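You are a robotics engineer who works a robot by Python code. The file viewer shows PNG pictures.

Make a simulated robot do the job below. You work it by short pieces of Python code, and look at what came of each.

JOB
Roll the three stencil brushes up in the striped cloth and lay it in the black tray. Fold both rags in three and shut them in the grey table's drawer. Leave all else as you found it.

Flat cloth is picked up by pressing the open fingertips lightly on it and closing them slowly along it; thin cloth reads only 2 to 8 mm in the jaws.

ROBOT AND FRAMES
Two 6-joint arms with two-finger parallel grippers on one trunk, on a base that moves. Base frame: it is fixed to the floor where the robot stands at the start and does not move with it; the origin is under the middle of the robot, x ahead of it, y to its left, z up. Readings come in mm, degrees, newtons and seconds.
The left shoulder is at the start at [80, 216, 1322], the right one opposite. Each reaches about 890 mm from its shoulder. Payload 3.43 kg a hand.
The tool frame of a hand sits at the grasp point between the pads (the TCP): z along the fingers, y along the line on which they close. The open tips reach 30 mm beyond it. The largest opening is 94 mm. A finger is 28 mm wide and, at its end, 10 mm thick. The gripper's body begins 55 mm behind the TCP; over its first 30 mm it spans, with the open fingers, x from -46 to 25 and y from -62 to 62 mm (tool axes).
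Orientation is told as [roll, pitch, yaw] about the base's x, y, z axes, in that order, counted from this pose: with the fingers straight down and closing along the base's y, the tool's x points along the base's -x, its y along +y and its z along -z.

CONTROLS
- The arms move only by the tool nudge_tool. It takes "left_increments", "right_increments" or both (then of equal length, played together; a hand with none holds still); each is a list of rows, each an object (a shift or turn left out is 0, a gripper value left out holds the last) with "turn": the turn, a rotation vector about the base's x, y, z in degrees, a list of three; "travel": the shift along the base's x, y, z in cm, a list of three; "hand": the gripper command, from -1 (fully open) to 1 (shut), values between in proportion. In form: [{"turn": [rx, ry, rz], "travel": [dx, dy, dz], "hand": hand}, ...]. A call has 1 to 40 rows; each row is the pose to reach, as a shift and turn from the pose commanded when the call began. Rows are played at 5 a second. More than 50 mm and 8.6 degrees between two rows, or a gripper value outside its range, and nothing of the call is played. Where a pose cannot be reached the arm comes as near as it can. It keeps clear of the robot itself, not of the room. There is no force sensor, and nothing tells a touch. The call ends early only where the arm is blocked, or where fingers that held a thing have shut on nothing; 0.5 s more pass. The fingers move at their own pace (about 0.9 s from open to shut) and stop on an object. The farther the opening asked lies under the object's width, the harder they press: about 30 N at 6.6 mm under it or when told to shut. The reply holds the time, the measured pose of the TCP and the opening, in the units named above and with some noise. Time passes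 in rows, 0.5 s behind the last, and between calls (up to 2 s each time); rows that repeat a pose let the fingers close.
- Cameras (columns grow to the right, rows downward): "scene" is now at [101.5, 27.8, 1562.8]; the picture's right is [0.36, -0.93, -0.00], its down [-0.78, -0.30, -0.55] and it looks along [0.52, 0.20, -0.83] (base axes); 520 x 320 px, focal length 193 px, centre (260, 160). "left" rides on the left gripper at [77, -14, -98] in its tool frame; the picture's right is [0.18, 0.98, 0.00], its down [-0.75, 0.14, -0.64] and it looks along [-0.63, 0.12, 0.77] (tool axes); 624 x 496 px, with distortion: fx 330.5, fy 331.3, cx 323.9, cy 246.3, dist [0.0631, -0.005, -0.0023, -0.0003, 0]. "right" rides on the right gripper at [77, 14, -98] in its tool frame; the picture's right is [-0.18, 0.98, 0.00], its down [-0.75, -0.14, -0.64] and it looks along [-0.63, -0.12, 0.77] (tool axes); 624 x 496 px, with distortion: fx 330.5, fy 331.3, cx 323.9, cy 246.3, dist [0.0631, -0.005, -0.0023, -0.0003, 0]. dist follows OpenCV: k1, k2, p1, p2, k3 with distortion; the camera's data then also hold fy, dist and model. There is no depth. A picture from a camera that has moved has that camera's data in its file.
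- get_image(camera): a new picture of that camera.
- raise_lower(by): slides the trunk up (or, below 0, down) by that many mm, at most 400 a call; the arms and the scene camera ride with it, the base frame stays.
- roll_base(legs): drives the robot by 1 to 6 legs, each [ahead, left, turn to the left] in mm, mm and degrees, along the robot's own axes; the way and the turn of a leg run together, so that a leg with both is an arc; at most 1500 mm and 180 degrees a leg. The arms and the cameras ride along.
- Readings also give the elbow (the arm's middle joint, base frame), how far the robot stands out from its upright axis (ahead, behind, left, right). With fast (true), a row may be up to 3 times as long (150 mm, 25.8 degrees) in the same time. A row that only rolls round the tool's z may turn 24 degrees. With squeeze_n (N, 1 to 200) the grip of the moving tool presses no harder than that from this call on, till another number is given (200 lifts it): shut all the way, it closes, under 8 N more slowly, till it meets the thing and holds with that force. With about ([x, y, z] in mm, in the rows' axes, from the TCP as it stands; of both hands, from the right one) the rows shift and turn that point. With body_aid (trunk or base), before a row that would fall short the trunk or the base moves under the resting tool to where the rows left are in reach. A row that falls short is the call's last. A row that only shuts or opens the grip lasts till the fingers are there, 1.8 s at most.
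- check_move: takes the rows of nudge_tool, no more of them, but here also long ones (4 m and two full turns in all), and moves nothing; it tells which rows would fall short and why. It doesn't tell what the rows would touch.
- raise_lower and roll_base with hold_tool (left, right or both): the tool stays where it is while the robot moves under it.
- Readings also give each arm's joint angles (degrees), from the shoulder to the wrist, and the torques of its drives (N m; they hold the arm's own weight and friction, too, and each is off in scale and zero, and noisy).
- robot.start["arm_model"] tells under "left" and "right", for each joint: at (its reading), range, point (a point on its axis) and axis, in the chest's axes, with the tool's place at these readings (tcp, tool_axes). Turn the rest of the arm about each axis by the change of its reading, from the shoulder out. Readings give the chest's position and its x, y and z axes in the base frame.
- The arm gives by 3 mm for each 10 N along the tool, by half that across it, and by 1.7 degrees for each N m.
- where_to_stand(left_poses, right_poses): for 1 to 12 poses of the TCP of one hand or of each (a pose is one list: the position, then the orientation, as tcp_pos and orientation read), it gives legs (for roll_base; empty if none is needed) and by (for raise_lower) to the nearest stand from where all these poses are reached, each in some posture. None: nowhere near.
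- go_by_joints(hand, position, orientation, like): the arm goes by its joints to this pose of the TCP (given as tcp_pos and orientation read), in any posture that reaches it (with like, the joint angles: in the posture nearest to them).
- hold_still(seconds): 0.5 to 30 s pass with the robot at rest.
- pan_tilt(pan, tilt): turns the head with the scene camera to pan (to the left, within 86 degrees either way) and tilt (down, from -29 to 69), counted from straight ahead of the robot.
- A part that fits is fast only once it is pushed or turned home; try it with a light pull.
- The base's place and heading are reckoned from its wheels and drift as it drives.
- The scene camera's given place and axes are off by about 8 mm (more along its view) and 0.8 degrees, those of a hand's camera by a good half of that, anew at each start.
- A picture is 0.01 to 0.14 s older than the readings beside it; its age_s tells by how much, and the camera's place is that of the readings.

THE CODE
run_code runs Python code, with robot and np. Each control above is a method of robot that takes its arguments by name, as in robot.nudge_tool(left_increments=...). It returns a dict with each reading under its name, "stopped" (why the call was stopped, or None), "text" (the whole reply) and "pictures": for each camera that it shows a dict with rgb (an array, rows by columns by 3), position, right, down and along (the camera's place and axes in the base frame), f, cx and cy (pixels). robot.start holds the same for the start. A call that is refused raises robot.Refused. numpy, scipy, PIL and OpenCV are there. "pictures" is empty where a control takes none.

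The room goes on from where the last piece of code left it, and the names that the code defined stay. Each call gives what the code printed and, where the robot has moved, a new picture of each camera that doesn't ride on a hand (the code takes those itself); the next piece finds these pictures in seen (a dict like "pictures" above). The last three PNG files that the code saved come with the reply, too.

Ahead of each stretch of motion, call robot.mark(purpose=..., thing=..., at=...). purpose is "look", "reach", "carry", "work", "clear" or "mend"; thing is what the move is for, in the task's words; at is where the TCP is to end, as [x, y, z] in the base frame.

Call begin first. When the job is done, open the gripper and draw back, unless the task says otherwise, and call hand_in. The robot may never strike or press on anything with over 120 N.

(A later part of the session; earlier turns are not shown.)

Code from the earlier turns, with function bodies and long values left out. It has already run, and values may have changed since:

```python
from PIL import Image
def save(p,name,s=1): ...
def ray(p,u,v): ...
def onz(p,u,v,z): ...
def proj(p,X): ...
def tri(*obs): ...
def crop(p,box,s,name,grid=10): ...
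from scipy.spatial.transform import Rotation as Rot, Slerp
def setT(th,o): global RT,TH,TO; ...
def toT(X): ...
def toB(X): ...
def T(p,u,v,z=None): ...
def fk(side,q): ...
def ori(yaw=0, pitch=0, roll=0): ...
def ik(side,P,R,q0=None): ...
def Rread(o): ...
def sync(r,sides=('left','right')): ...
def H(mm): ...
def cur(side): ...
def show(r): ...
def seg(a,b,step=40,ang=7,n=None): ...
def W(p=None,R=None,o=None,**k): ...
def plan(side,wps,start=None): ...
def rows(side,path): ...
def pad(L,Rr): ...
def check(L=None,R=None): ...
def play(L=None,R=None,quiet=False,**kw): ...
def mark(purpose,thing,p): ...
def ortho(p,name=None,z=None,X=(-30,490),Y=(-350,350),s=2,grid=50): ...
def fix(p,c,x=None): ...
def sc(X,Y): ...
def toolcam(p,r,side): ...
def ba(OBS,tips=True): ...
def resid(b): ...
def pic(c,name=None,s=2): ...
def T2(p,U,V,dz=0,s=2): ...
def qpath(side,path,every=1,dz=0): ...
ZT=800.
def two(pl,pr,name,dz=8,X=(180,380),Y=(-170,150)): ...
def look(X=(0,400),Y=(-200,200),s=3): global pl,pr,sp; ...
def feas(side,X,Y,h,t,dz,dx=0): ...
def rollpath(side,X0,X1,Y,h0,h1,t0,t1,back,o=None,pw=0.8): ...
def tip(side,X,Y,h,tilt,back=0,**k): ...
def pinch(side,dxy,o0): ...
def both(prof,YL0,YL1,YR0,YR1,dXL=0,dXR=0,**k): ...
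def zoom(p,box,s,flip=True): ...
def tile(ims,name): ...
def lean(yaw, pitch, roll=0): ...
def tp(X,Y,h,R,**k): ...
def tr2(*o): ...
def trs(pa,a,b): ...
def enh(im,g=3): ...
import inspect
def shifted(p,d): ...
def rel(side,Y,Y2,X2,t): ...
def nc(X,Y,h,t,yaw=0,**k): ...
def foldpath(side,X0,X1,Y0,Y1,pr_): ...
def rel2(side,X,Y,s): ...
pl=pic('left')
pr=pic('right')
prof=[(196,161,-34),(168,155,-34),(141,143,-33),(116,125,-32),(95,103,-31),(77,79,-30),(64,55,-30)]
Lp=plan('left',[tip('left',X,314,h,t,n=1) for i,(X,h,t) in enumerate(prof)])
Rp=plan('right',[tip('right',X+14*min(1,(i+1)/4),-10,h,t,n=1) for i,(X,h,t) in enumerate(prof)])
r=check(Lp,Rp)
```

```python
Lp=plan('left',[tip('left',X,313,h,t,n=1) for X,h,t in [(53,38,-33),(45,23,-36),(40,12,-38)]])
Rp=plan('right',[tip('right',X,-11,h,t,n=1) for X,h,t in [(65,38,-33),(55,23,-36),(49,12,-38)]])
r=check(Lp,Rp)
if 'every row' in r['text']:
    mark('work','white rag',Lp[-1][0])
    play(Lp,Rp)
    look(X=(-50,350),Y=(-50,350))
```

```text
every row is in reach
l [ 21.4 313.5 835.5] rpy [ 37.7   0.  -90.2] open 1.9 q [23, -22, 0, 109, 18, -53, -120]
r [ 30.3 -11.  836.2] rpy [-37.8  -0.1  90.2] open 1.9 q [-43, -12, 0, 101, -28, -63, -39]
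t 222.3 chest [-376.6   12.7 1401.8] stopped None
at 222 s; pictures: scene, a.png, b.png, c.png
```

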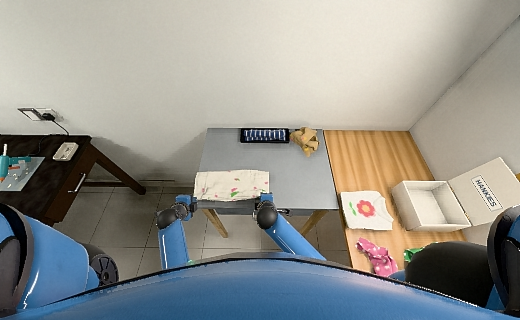

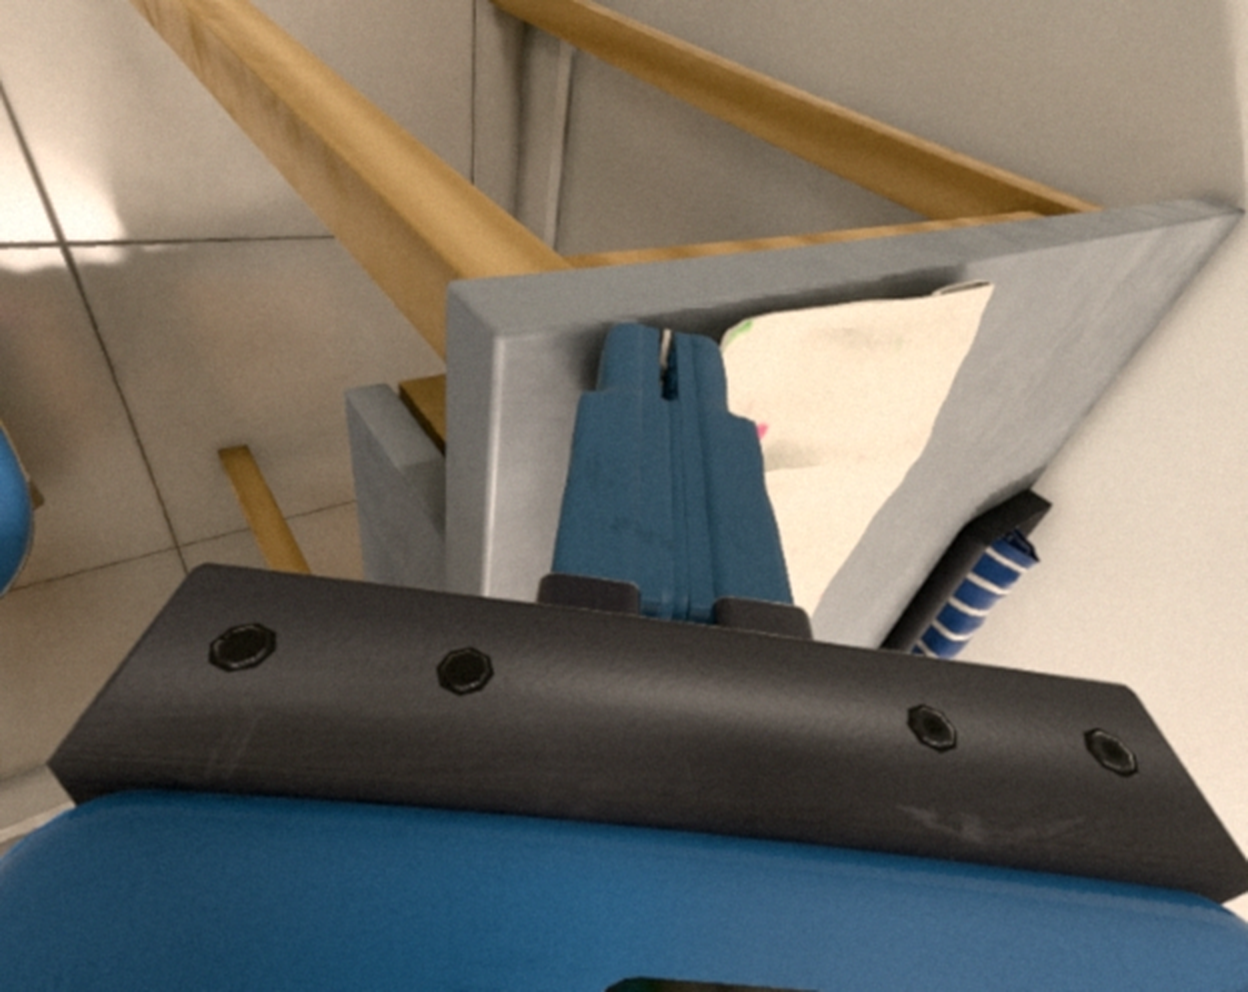

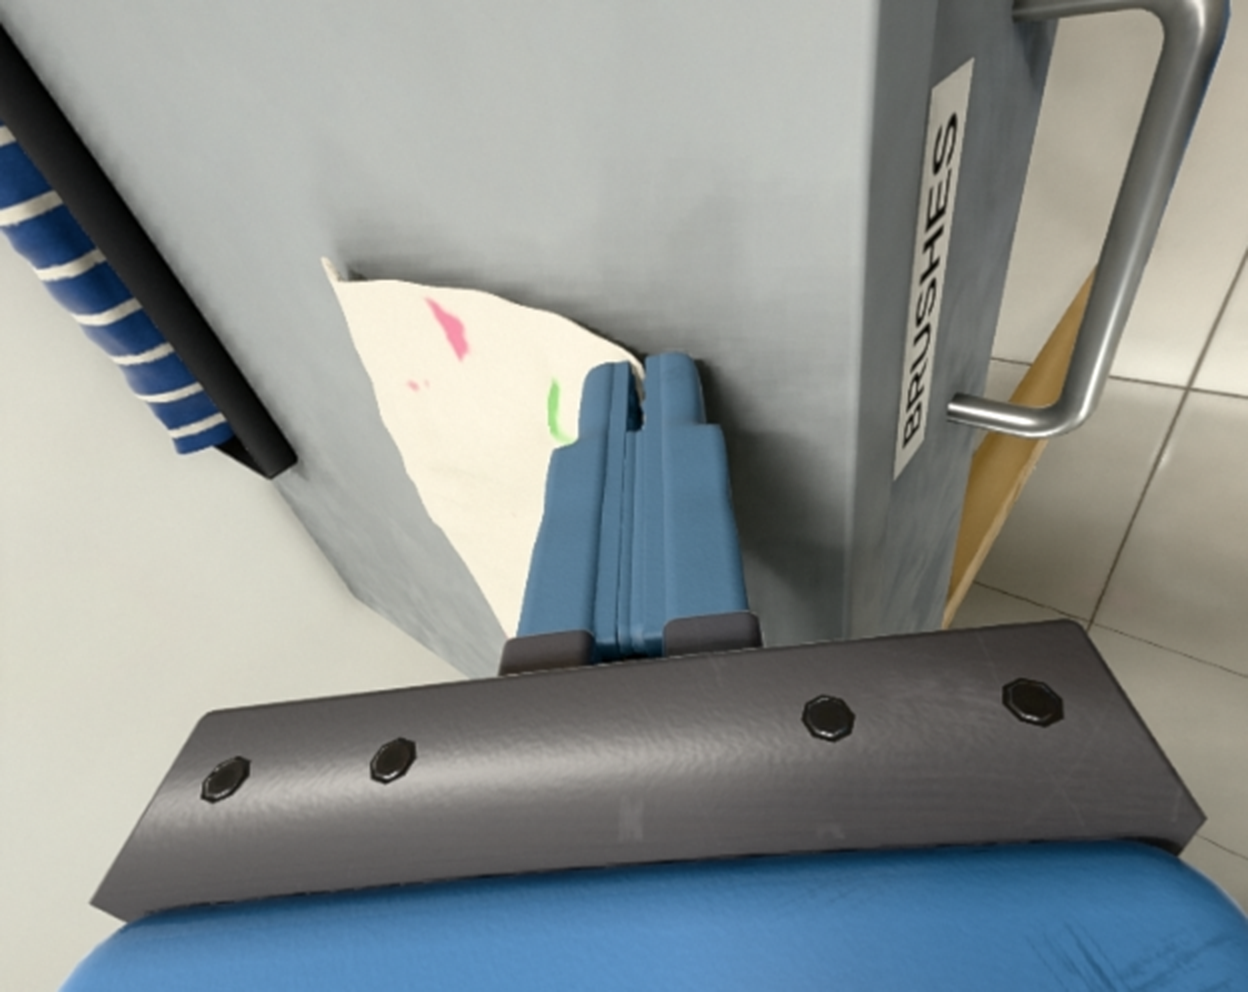

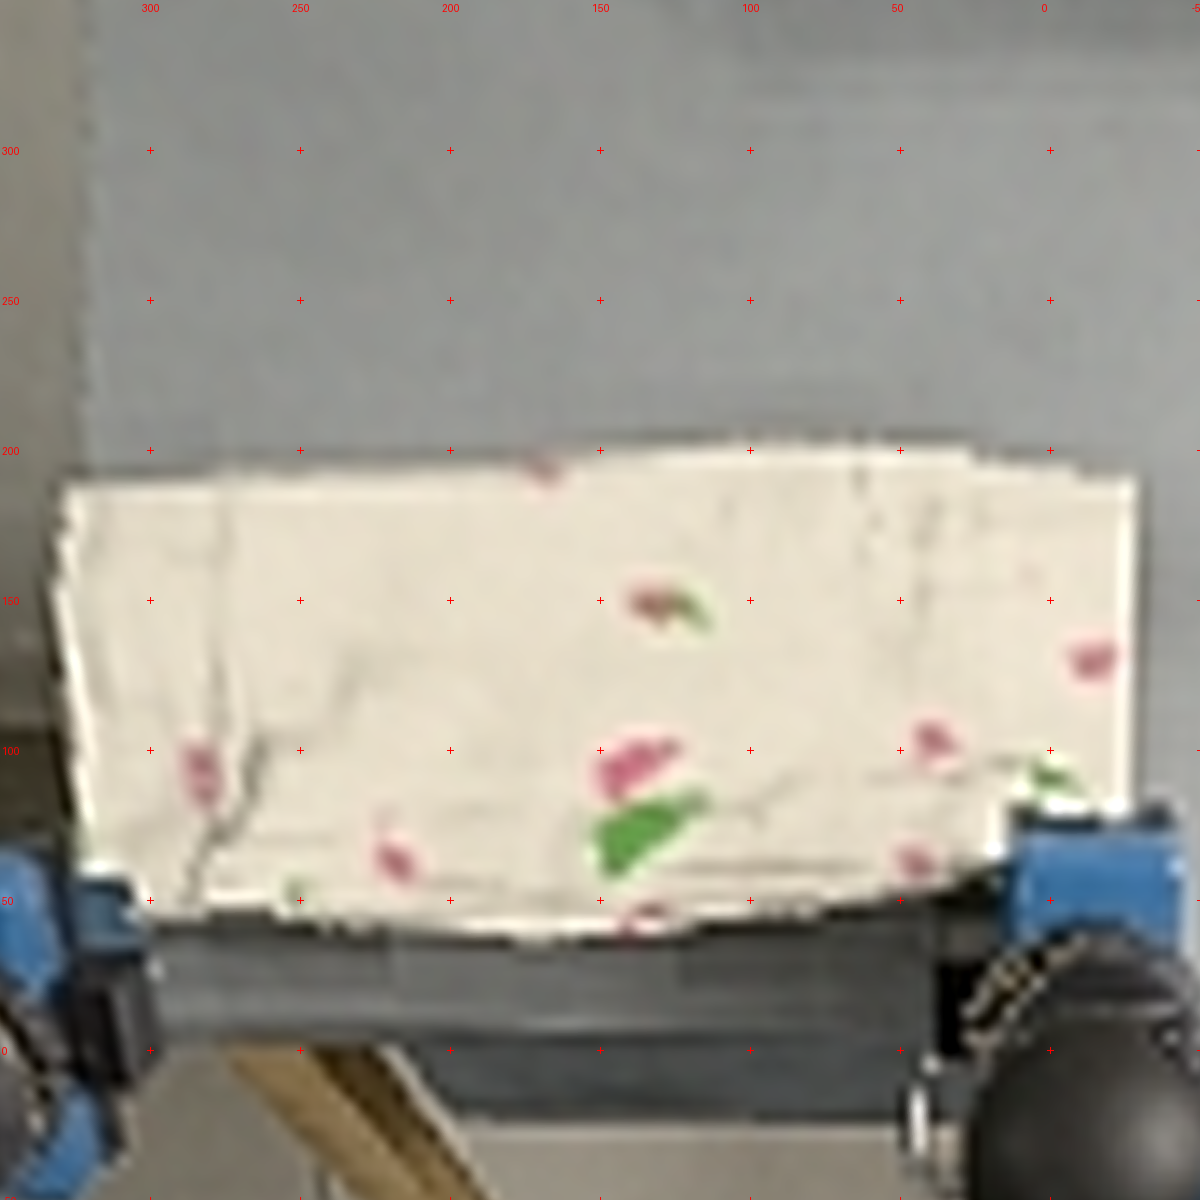

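```python
prH=pr;plH=pl
Lp=plan('left',[tip('left',38,313,15,-38,o=12,n=1),tip('left',34,313,19,-37,o=20,n=1),tip('left',27,313,26,-35,n=1),tip('left',24,312,48,-31,n=1),tip('left',34,305,80,-27,n=1)])
Rp=plan('right',[tip('right',47,-11,15,-38,o=12,n=1),tip('right',42,-11,19,-37,o=20,n=1),tip('right',33,-11,26,-35,n=1),tip('right',28,-14,48,-31,n=1),tip('right',36,-26,80,-27,n=1)])
L2=plan('left',[tp(110,200,170,lean(-45,0)@np.eye(3) if False else ori(-60,-25),o=40,n=10)],start=Lp[-1])
R2=plan('right',[tp(262,-228,95,lean(0,-15),o=42,n=13)],start=Rp[-1])
r=check(Lp+L2+[L2[-1]]*3,Rp+R2)
if 'every row' in r['text']:
    mark('clear','white rag',Lp[-1][0])
    play(Lp,Rp,quiet=True)
    mark('reach','tan rag',R2[-1][0])
    play(L2,R2)
    look(X=(-30,470),Y=(-400,350),s=1.6)
```

```text
left hand would fall short: row 2, 3 (row 2: the arm would meet the robot's body; short by 7.0 mm and 1.0 degrees; another posture of the arm reaches the last pose; with body_aid the robot looks for a place from which the rows are in reach)
at 222 s; pictures: scene
```

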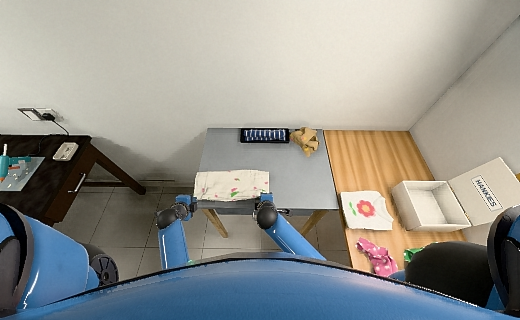

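```python
Lp=plan('left',[tip('left',38,313,15,-36,o=12,n=1),tip('left',34,313,19,-32,o=20,n=1),tip('left',27,313,26,-27,n=1),tip('left',24,312,48,-23,n=1),tip('left',34,305,80,-21,n=1)])
L2=plan('left',[tp(110,200,170,ori(-60,-25),o=40,n=13)],start=Lp[-1])
r=check(Lp+L2,Rp+R2)
if 'every row' in r['text']:
    mark('clear','white rag',Lp[-1][0])
    play(Lp,Rp,quiet=True)
    mark('reach','tan rag',R2[-1][0])
    play(L2,R2)
    look(X=(-30,470),Y=(-400,350),s=1.6)
```

```text
every row is in reach
l [ 97.5 200.5 997.4] rpy [ 21.9 -11.9 -62.5] open 40.8 q [-6, -2, 0, 125, -2, -99, -56]
r [ 254.1 -227.8  924.9] rpy [  0.2 -15.1  -0.3] open 42.1 q [3, 24, 0, 80, 1, -88, -3]
t 227.3 chest [-377.    12.8 1401.7] stopped None
at 227 s; pictures: scene, a.png, b.png, c.png
```

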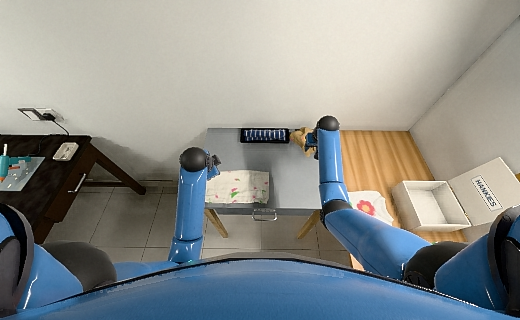

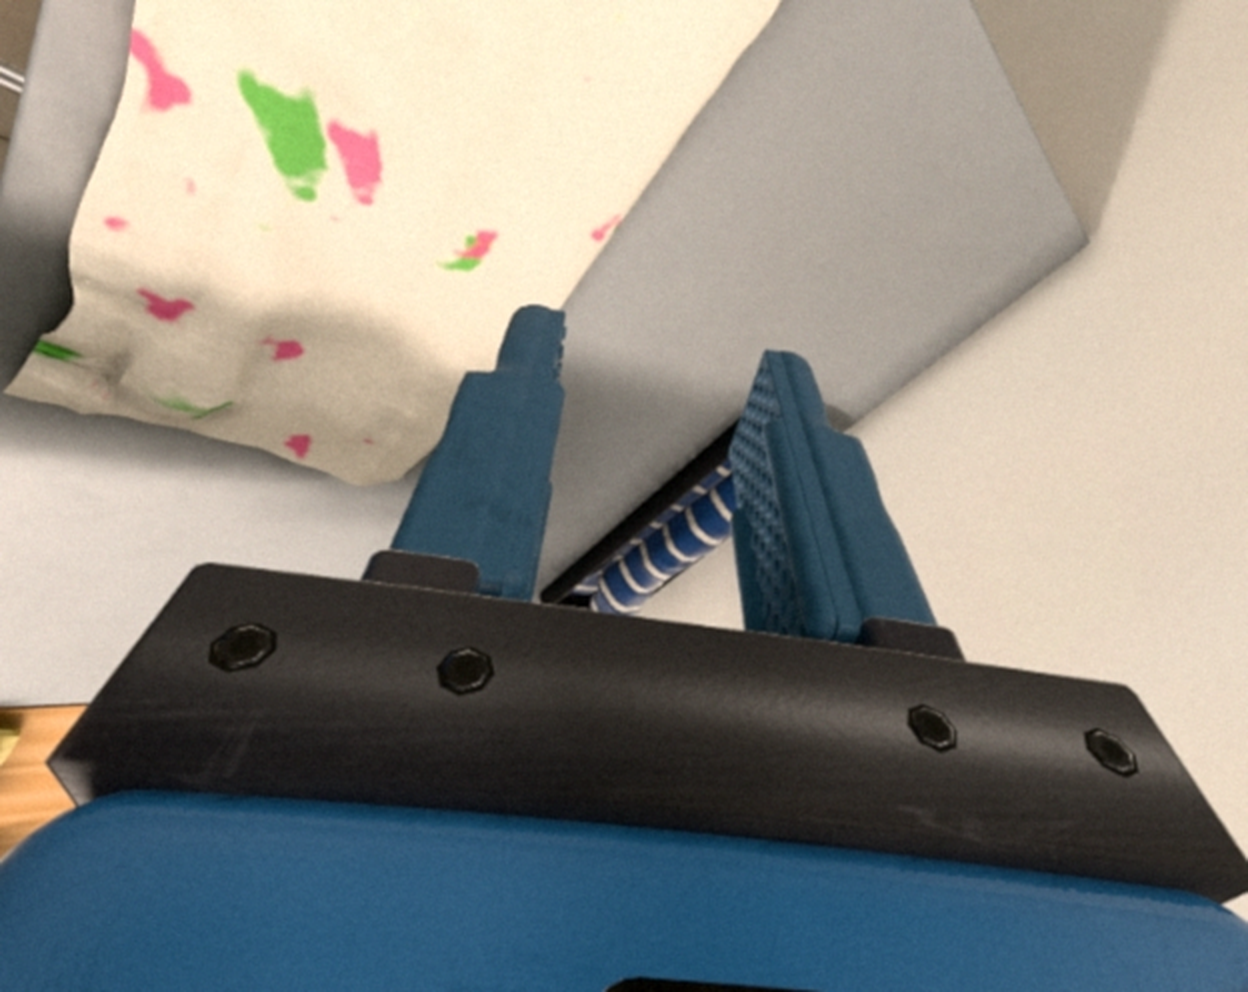

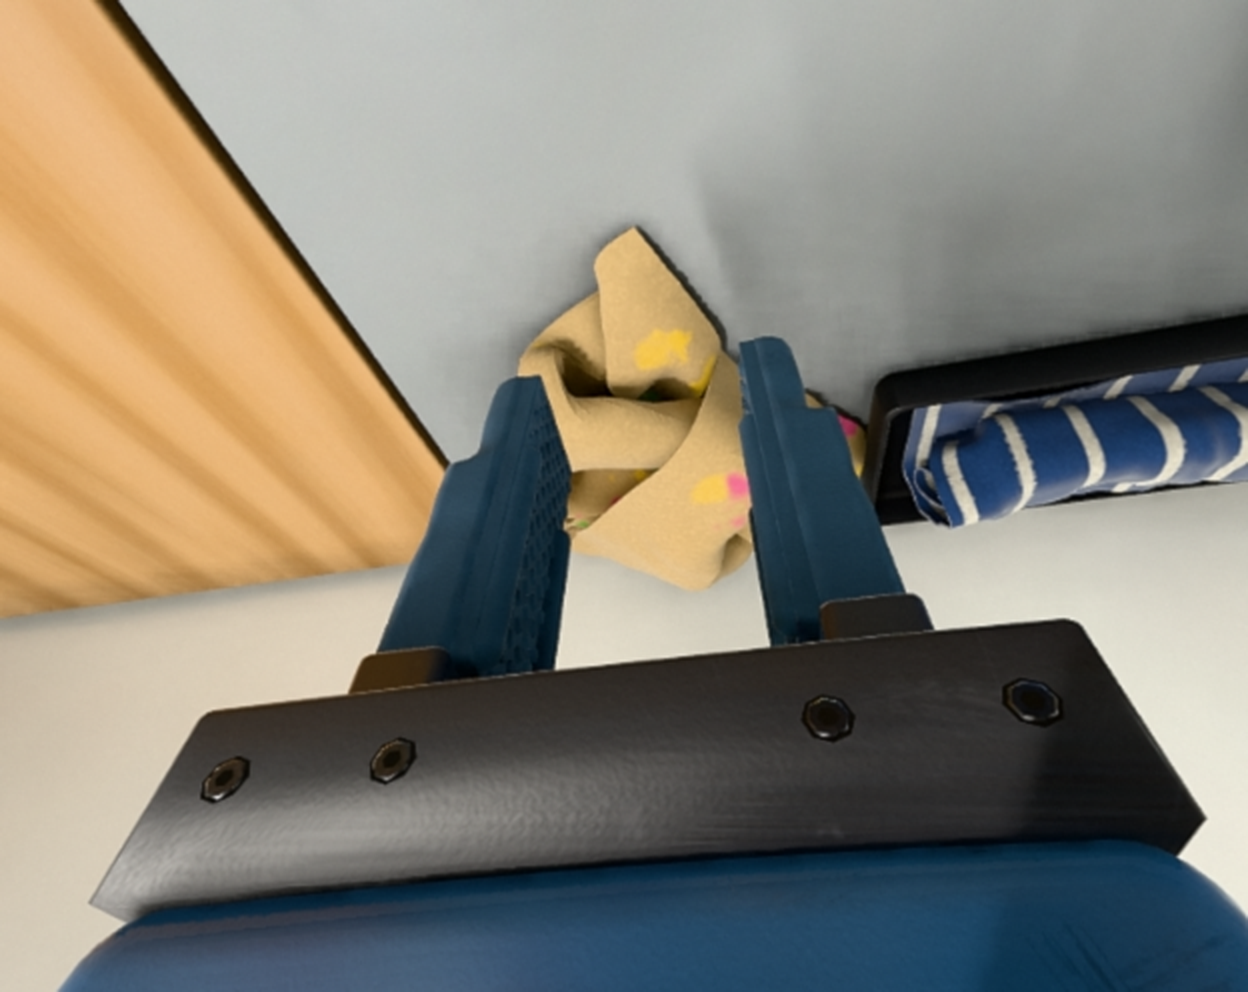

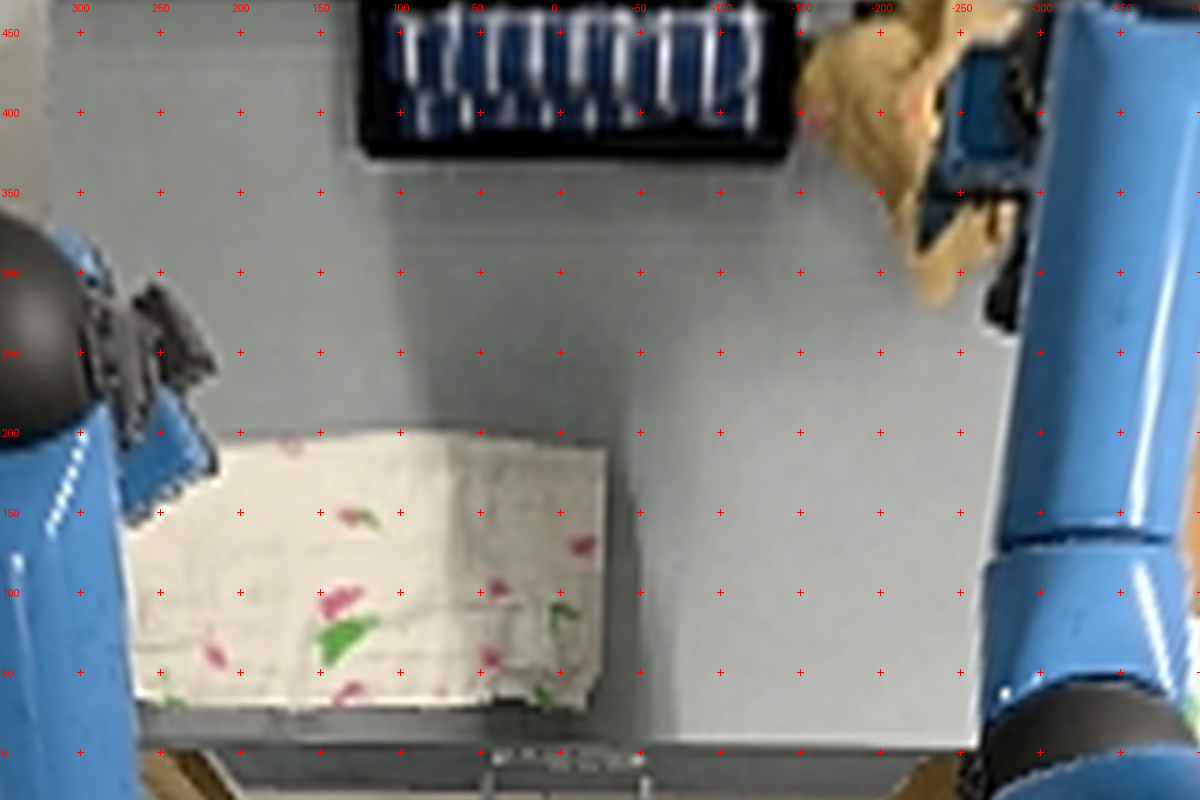

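```python
Image.fromarray(pr['rgb'][100:310,240:450]).rotate(180).resize((1050,1050),Image.BICUBIC).save('a.png')
ortho(pr,'b.png',z=ZT+2,X=(250,400),Y=(-310,-160),s=6,grid=20)
print(T2(pr,634,227,2),T2(pr,595,265,2),T2(pr,720,335,2))
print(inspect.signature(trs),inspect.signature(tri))
sp=pic('scene');Image.fromarray(sp['rgb'][115:175,280:345]).resize((1040,960),Image.LANCZOS).save('c.png')
```

```text
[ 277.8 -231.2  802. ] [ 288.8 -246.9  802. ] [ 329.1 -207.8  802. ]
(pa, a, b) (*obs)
at 227 s; pictures: a.png, b.png, c.png
```

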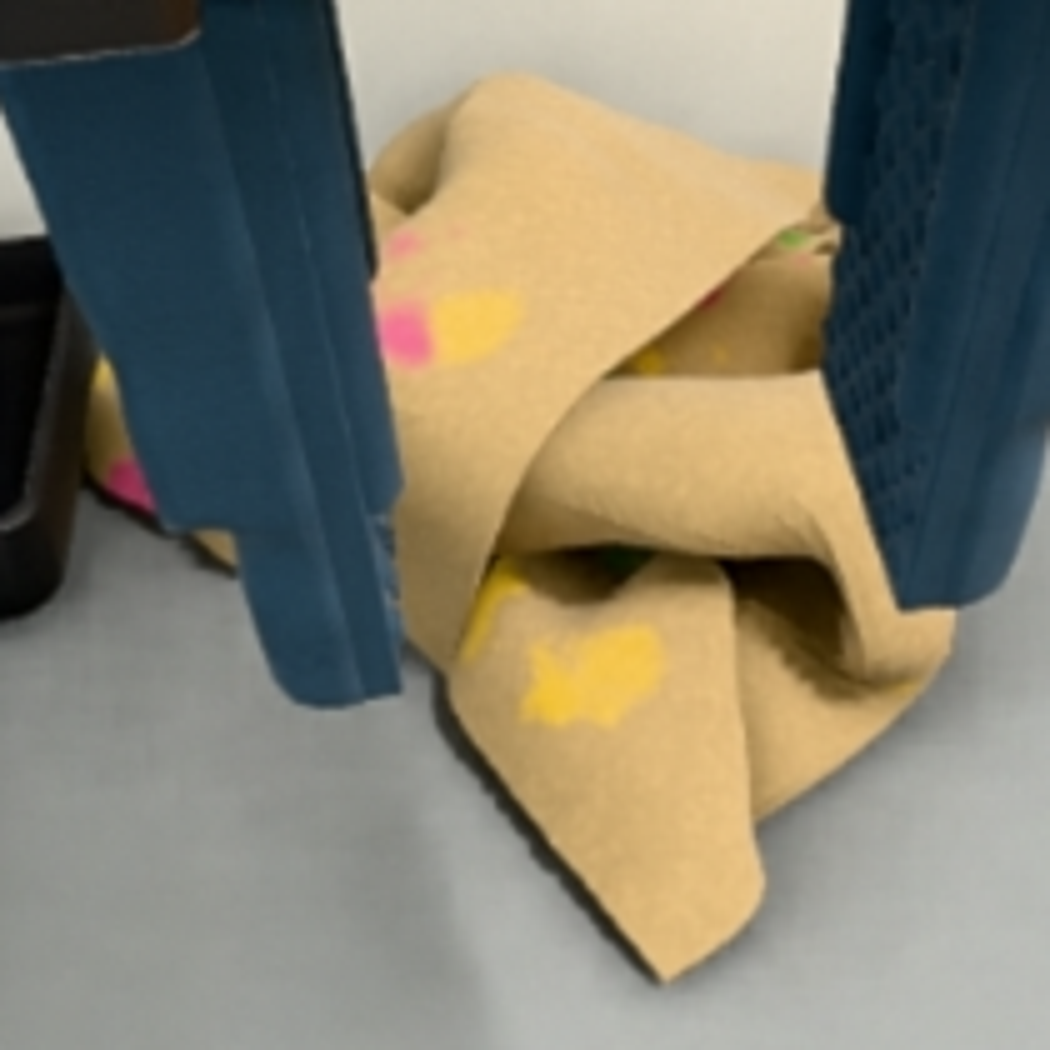

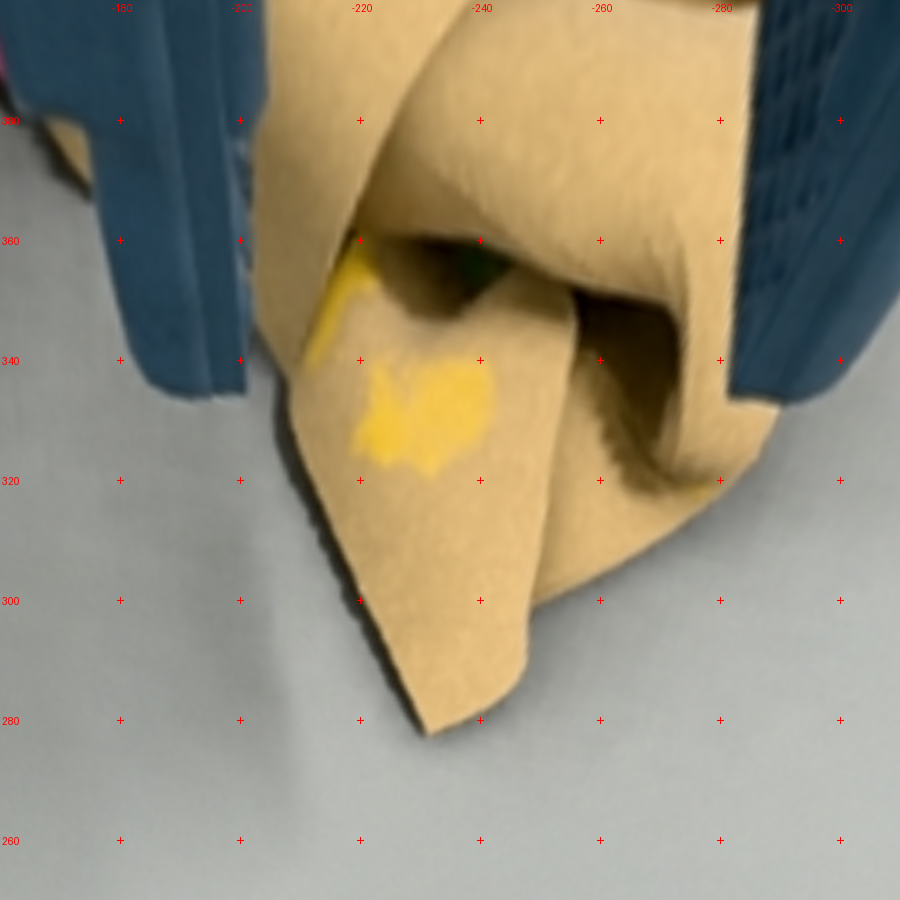

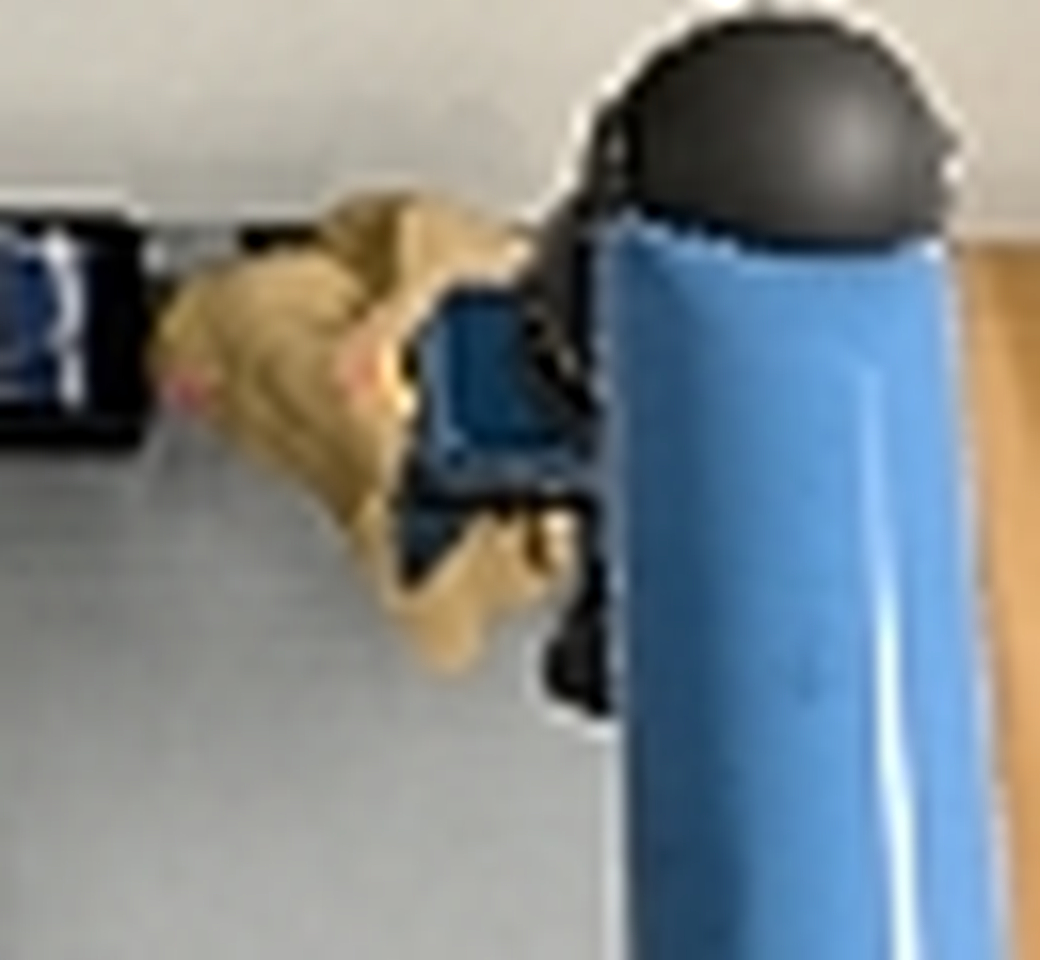

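```python
for t in (-4,-7,-10):
    Rp=plan('right',[nc(274,-236,30,t,o=42,n=3),nc(276,-236,8,t,n=1),nc(276,-236,-1.5,t,n=1)])
    r=check(None,Rp)
    if 'every row' in r['text']: break
print(t)
if 'every row' in r['text']:
    mark('reach','tan rag',Rp[-1][0])
    play(None,Rp)
    pa=pic('right','a.png')
    mark('work','tan rag',Rp[-1][0])
    play(None,pinch('right',(0,3),42),squeeze_n=20)
    pr=pic('right','b.png')
```

```text
every row is in reach
-4
l [ 97.3 200.4 997.5] rpy [ 21.9 -11.9 -62.5] open 40.8 q [-6, -2, 0, 125, -2, -99, -56]
r [ 288.2 -236.5  830.7] rpy [ 0.2 -4.2 -0.3] open 42.1 q [4, 44, 0, 28, 0, -68, -3]
t 228.5 chest [-377.1   12.7 1401.8] stopped None
l [ 97.6 200.4 997.4] rpy [ 21.9 -11.9 -62.5] open 40.8 q [-6, -2, 0, 125, -2, -99, -56]
r [ 288.1 -232.8  830.7] rpy [-0.1 -4.  -0.2] open 2.7 q [3, 44, 0, 28, 0, -68, -3]
t 232.3 chest [-376.9   12.7 1401.7] stopped None
at 232 s; pictures: scene, a.png, b.png
```

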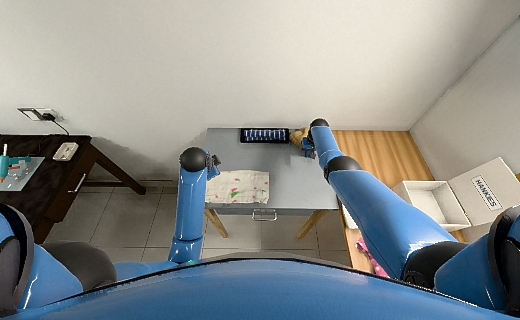

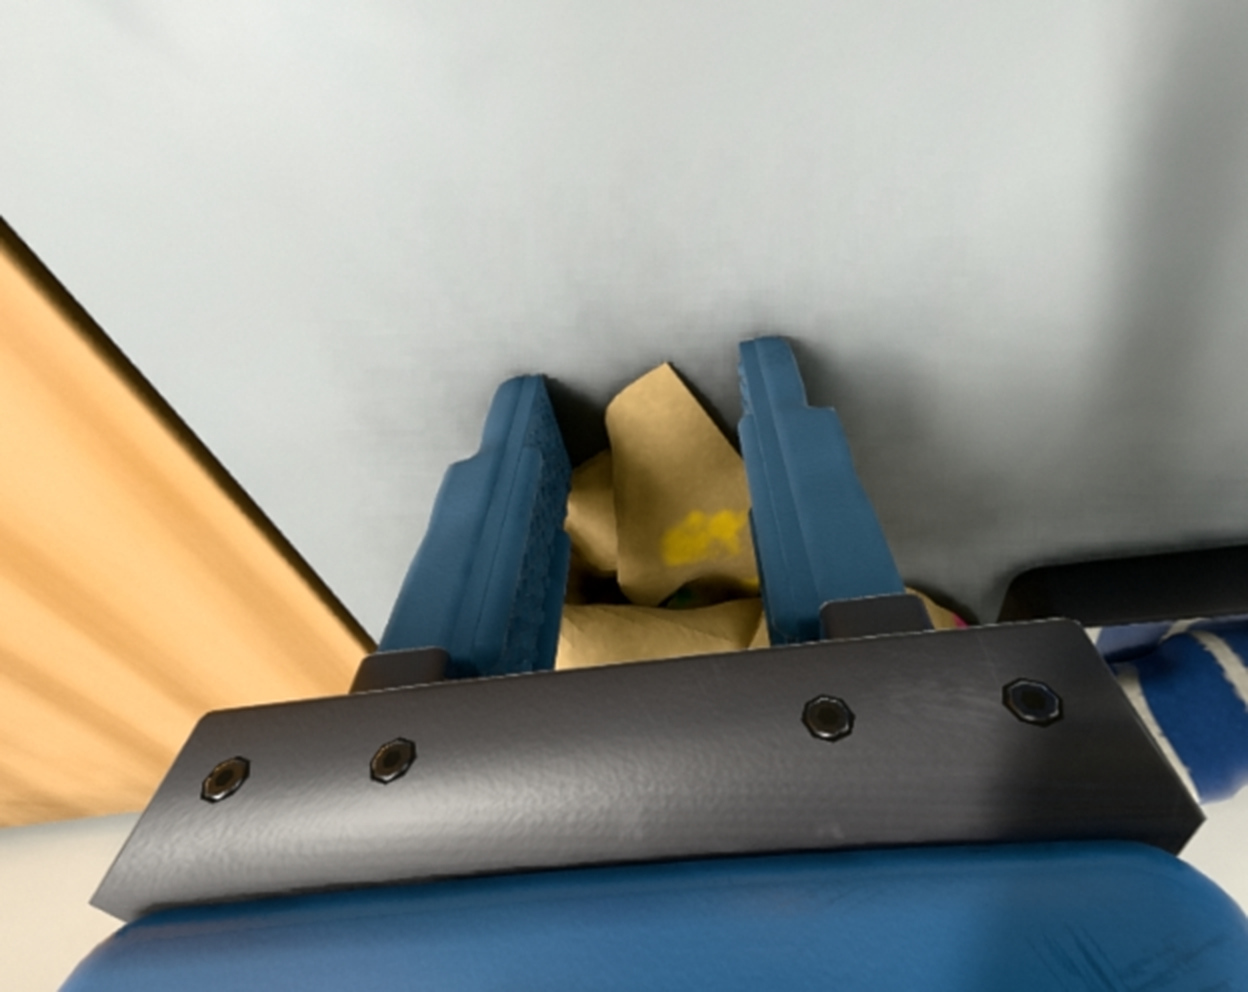

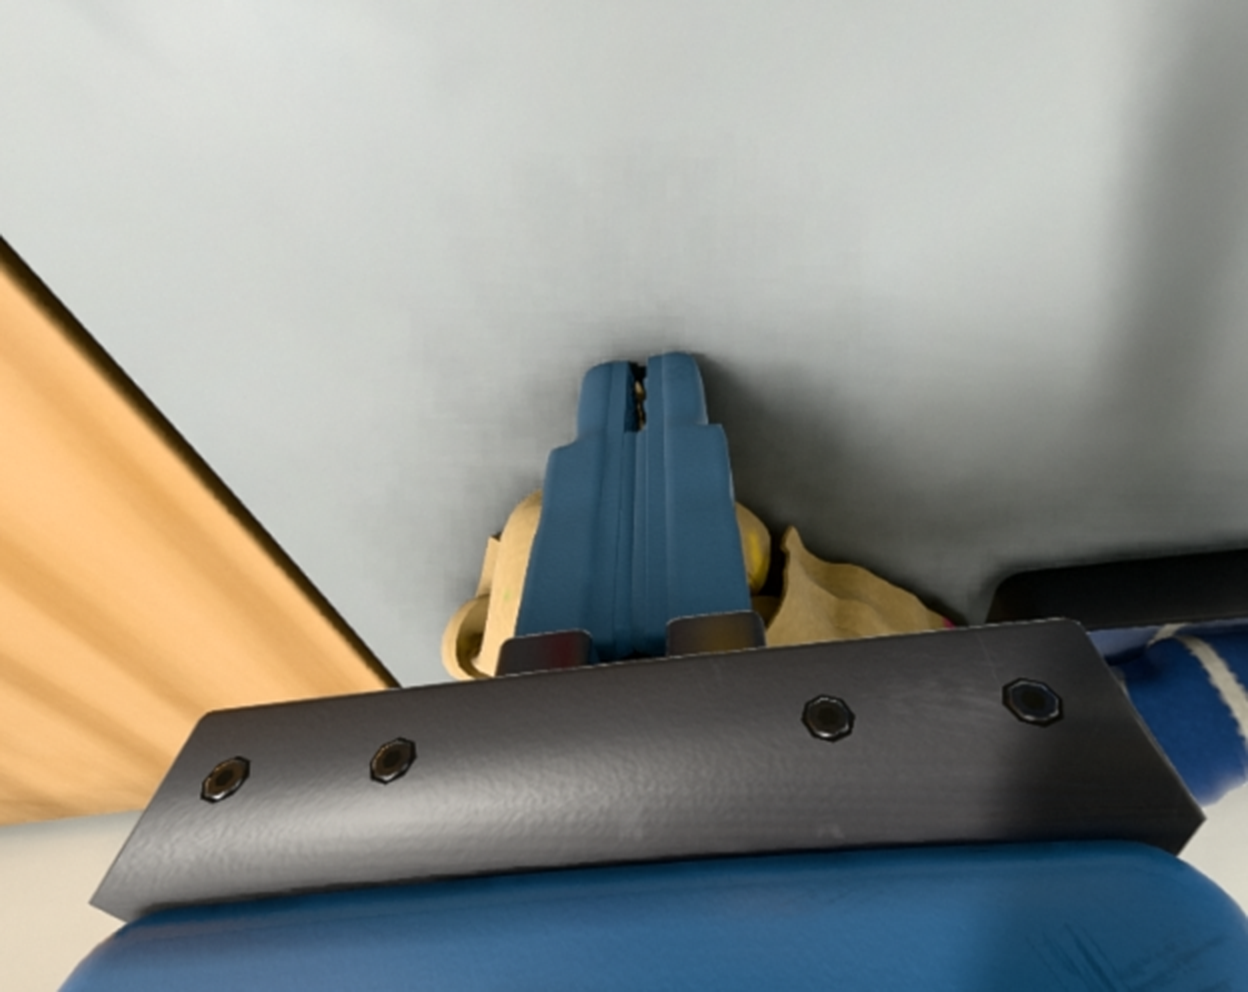

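```python
wp=[tp(280,-233,25,ori(0,-8),n=1),tp(250,-230,75,ori(14,-14),n=2),tp(215,-220,150,ori(35,-24),n=3),tp(200,-205,250,ori(58,-38),n=4),tp(200,-190,350,ori(78,-52),n=4),tp(205,-180,425,ori(90,-62),n=3)]
Rp=plan('right',wp)
r=check(None,Rp)
if 'every row' in r['text']:
    mark('carry','tan rag',Rp[-1][0])
    play(None,Rp)
    pl=pic('left','a.png');pr=pic('right','b.png');sp=pic('scene')
    Image.fromarray(sp['rgb'][90:230,220:400]).resize((1260,980),Image.LANCZOS).save('c.png')
```

```text
every row is in reach
l [ 97.5 200.5 997.3] rpy [ 21.9 -11.9 -62.5] open 40.8 q [-6, -2, 0, 125, -2, -99, -56]
r [ 178.4 -179.1 1240.2] rpy [-61.7   0.   90. ] open 2.7 q [-4, 15, 0, 141, -4, -94, -88]
t 236.3 chest [-377.    12.8 1401.7] stopped None
at 239 s; pictures: scene, a.png, b.png, c.png
```

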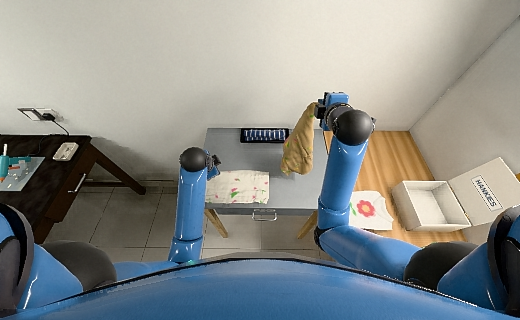

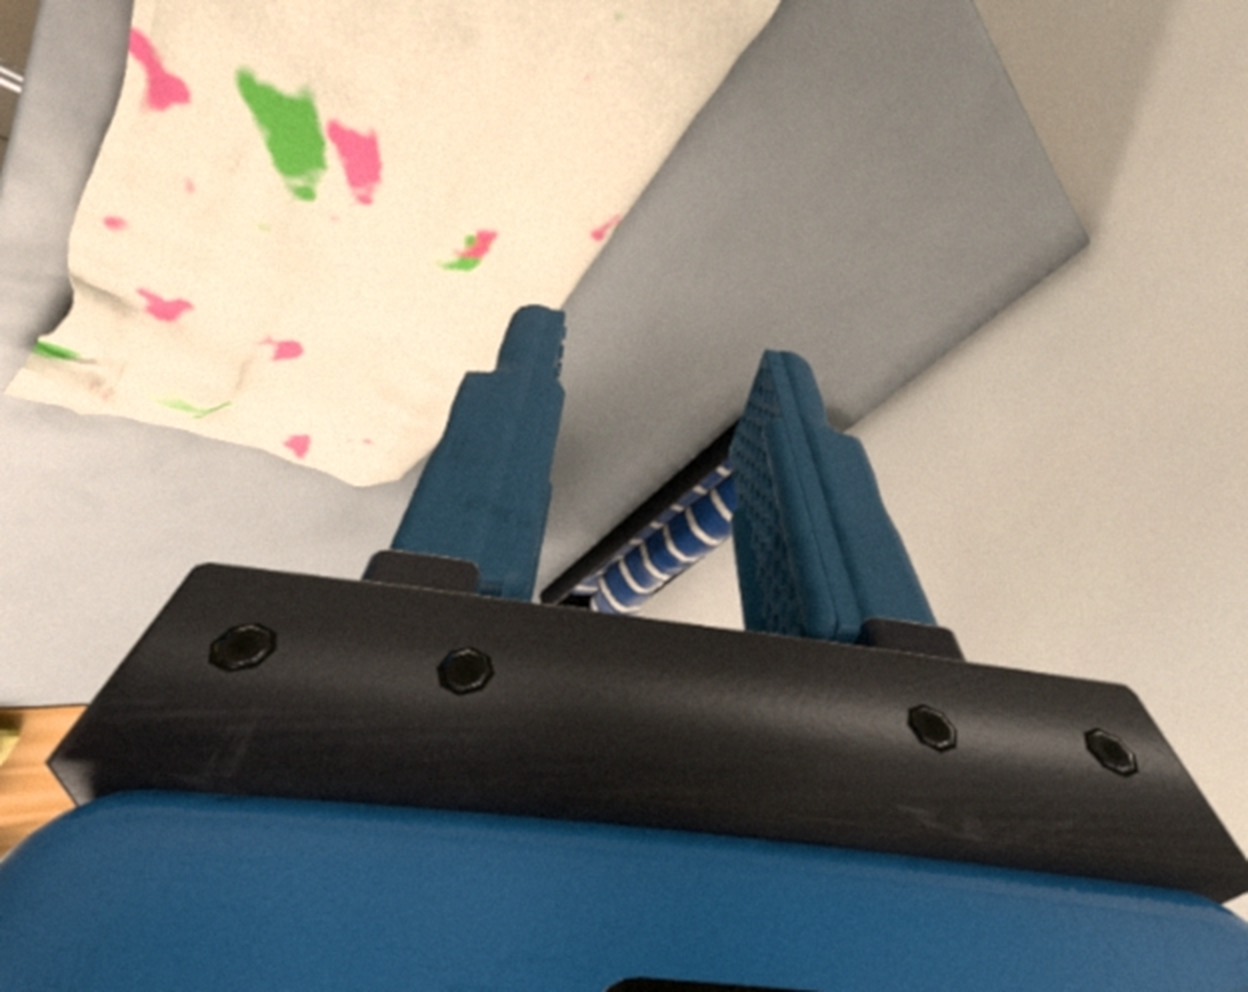

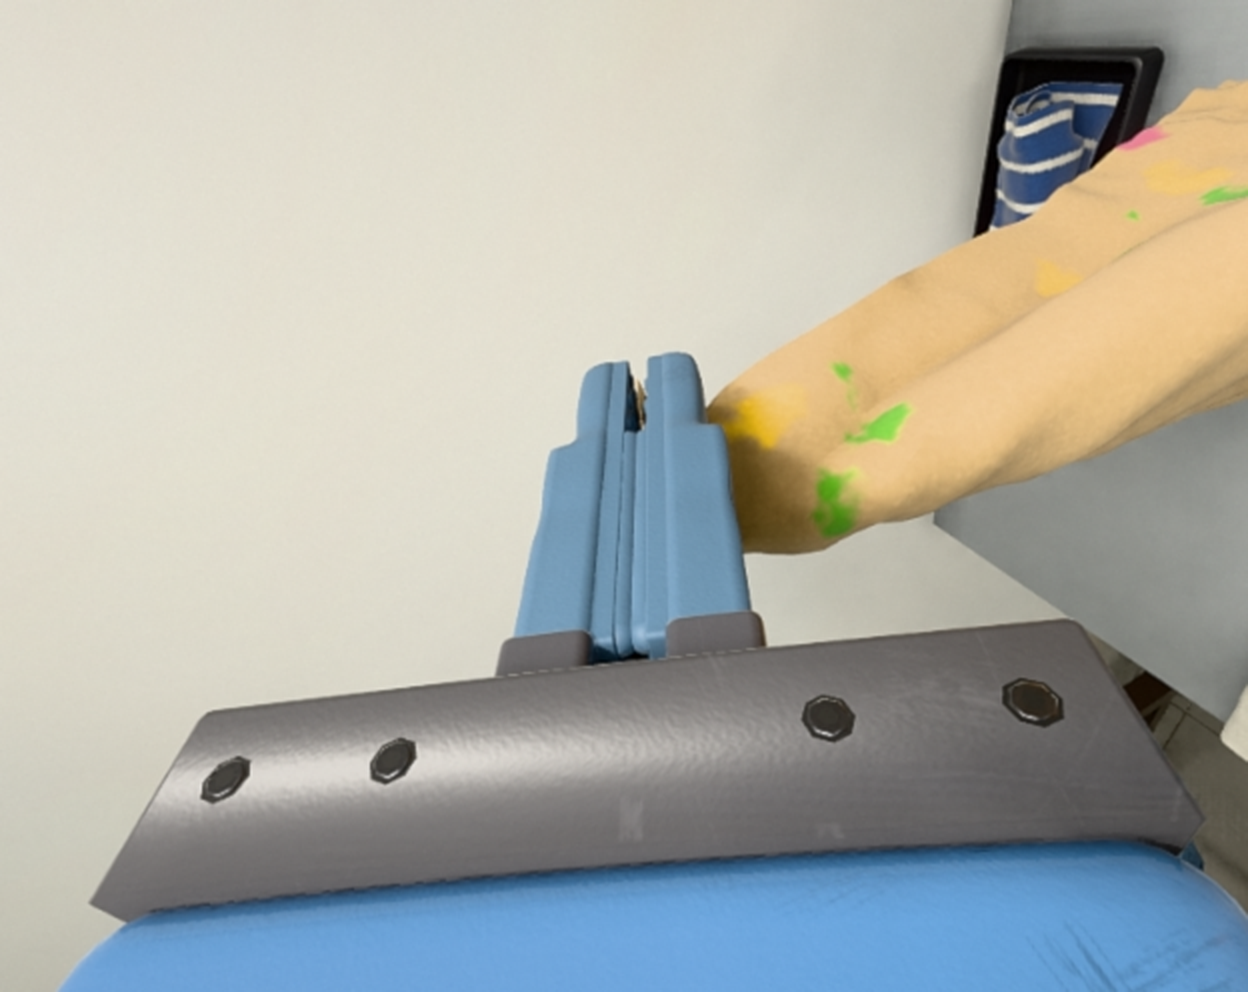

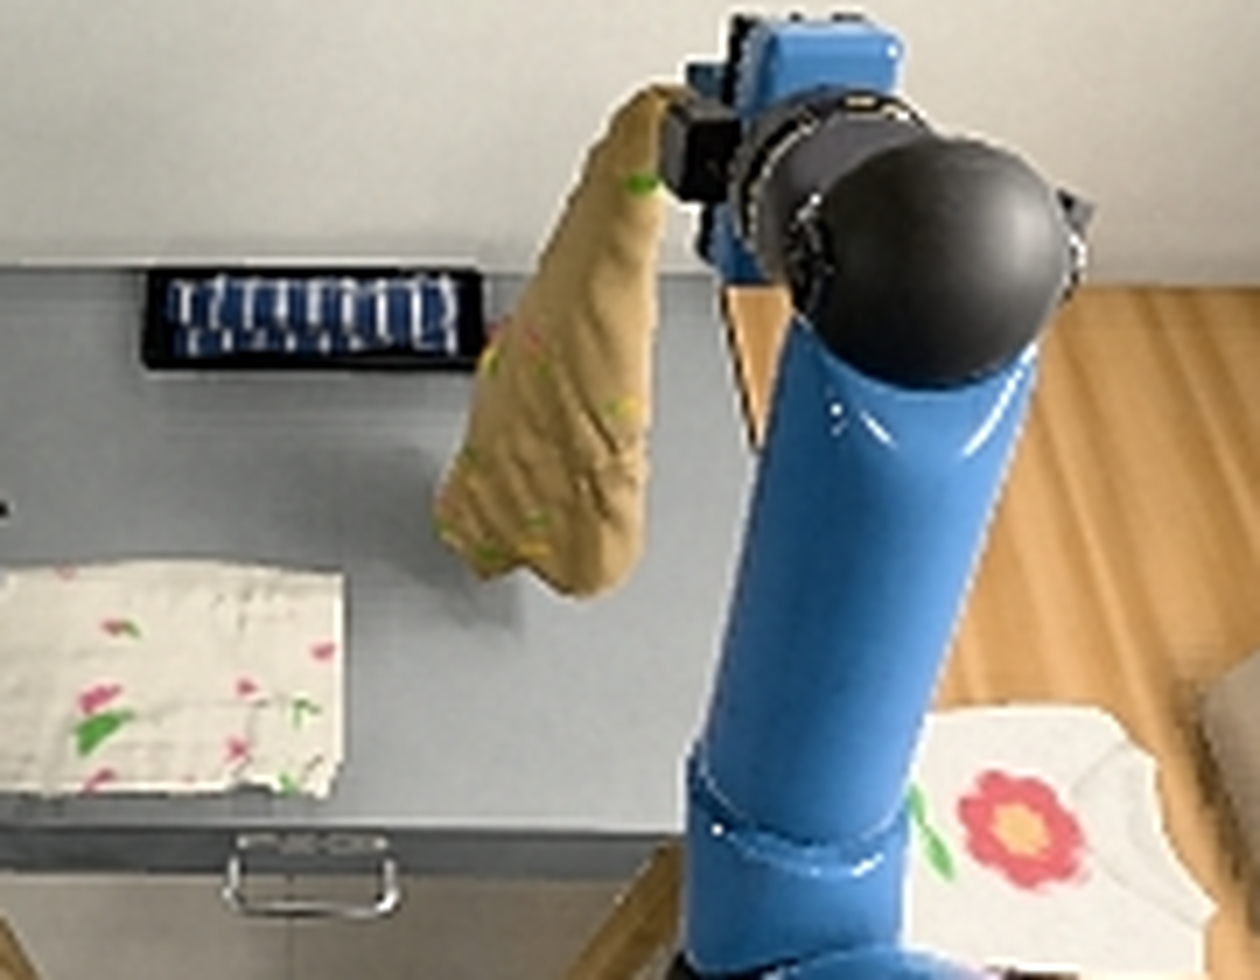

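```python
RZ=lambda a:Rot.from_euler('z',a,degrees=True).as_matrix()
for rl,yw in ((-70,-15),(-65,-5),(-60,0)):
    Lp=plan('left',[W([255,45,ZT+235],RZ(yw)@ori(-90,0,rl),o=50)])
    r=check(Lp,None);print(len(Lp))
    if 'every row' in r['text']: break
if 'every row' in r['text']:
    mark('reach','tan rag',Lp[-1][0])
    play(Lp,None)
    pl=pic('left','a.png');sp=pic('scene')
    Image.fromarray(pl['rgb']).rotate(0).resize((1248,992),Image.BICUBIC).save('a.png')
```

```text
every row is in reach
12
l [ 255.    45.7 1035.1] rpy [   0.7  -70.  -105.8] open 51.0 q [0, 48, 0, 33, 68, -101, -104]
r [ 178.2 -179.8 1239.8] rpy [-61.8  -0.1  90. ] open 2.7 q [-4, 15, 0, 141, -4, -94, -88]
t 244.7 chest [-377.2   12.9 1401.8] stopped None
at 245 s; pictures: scene, a.png
```

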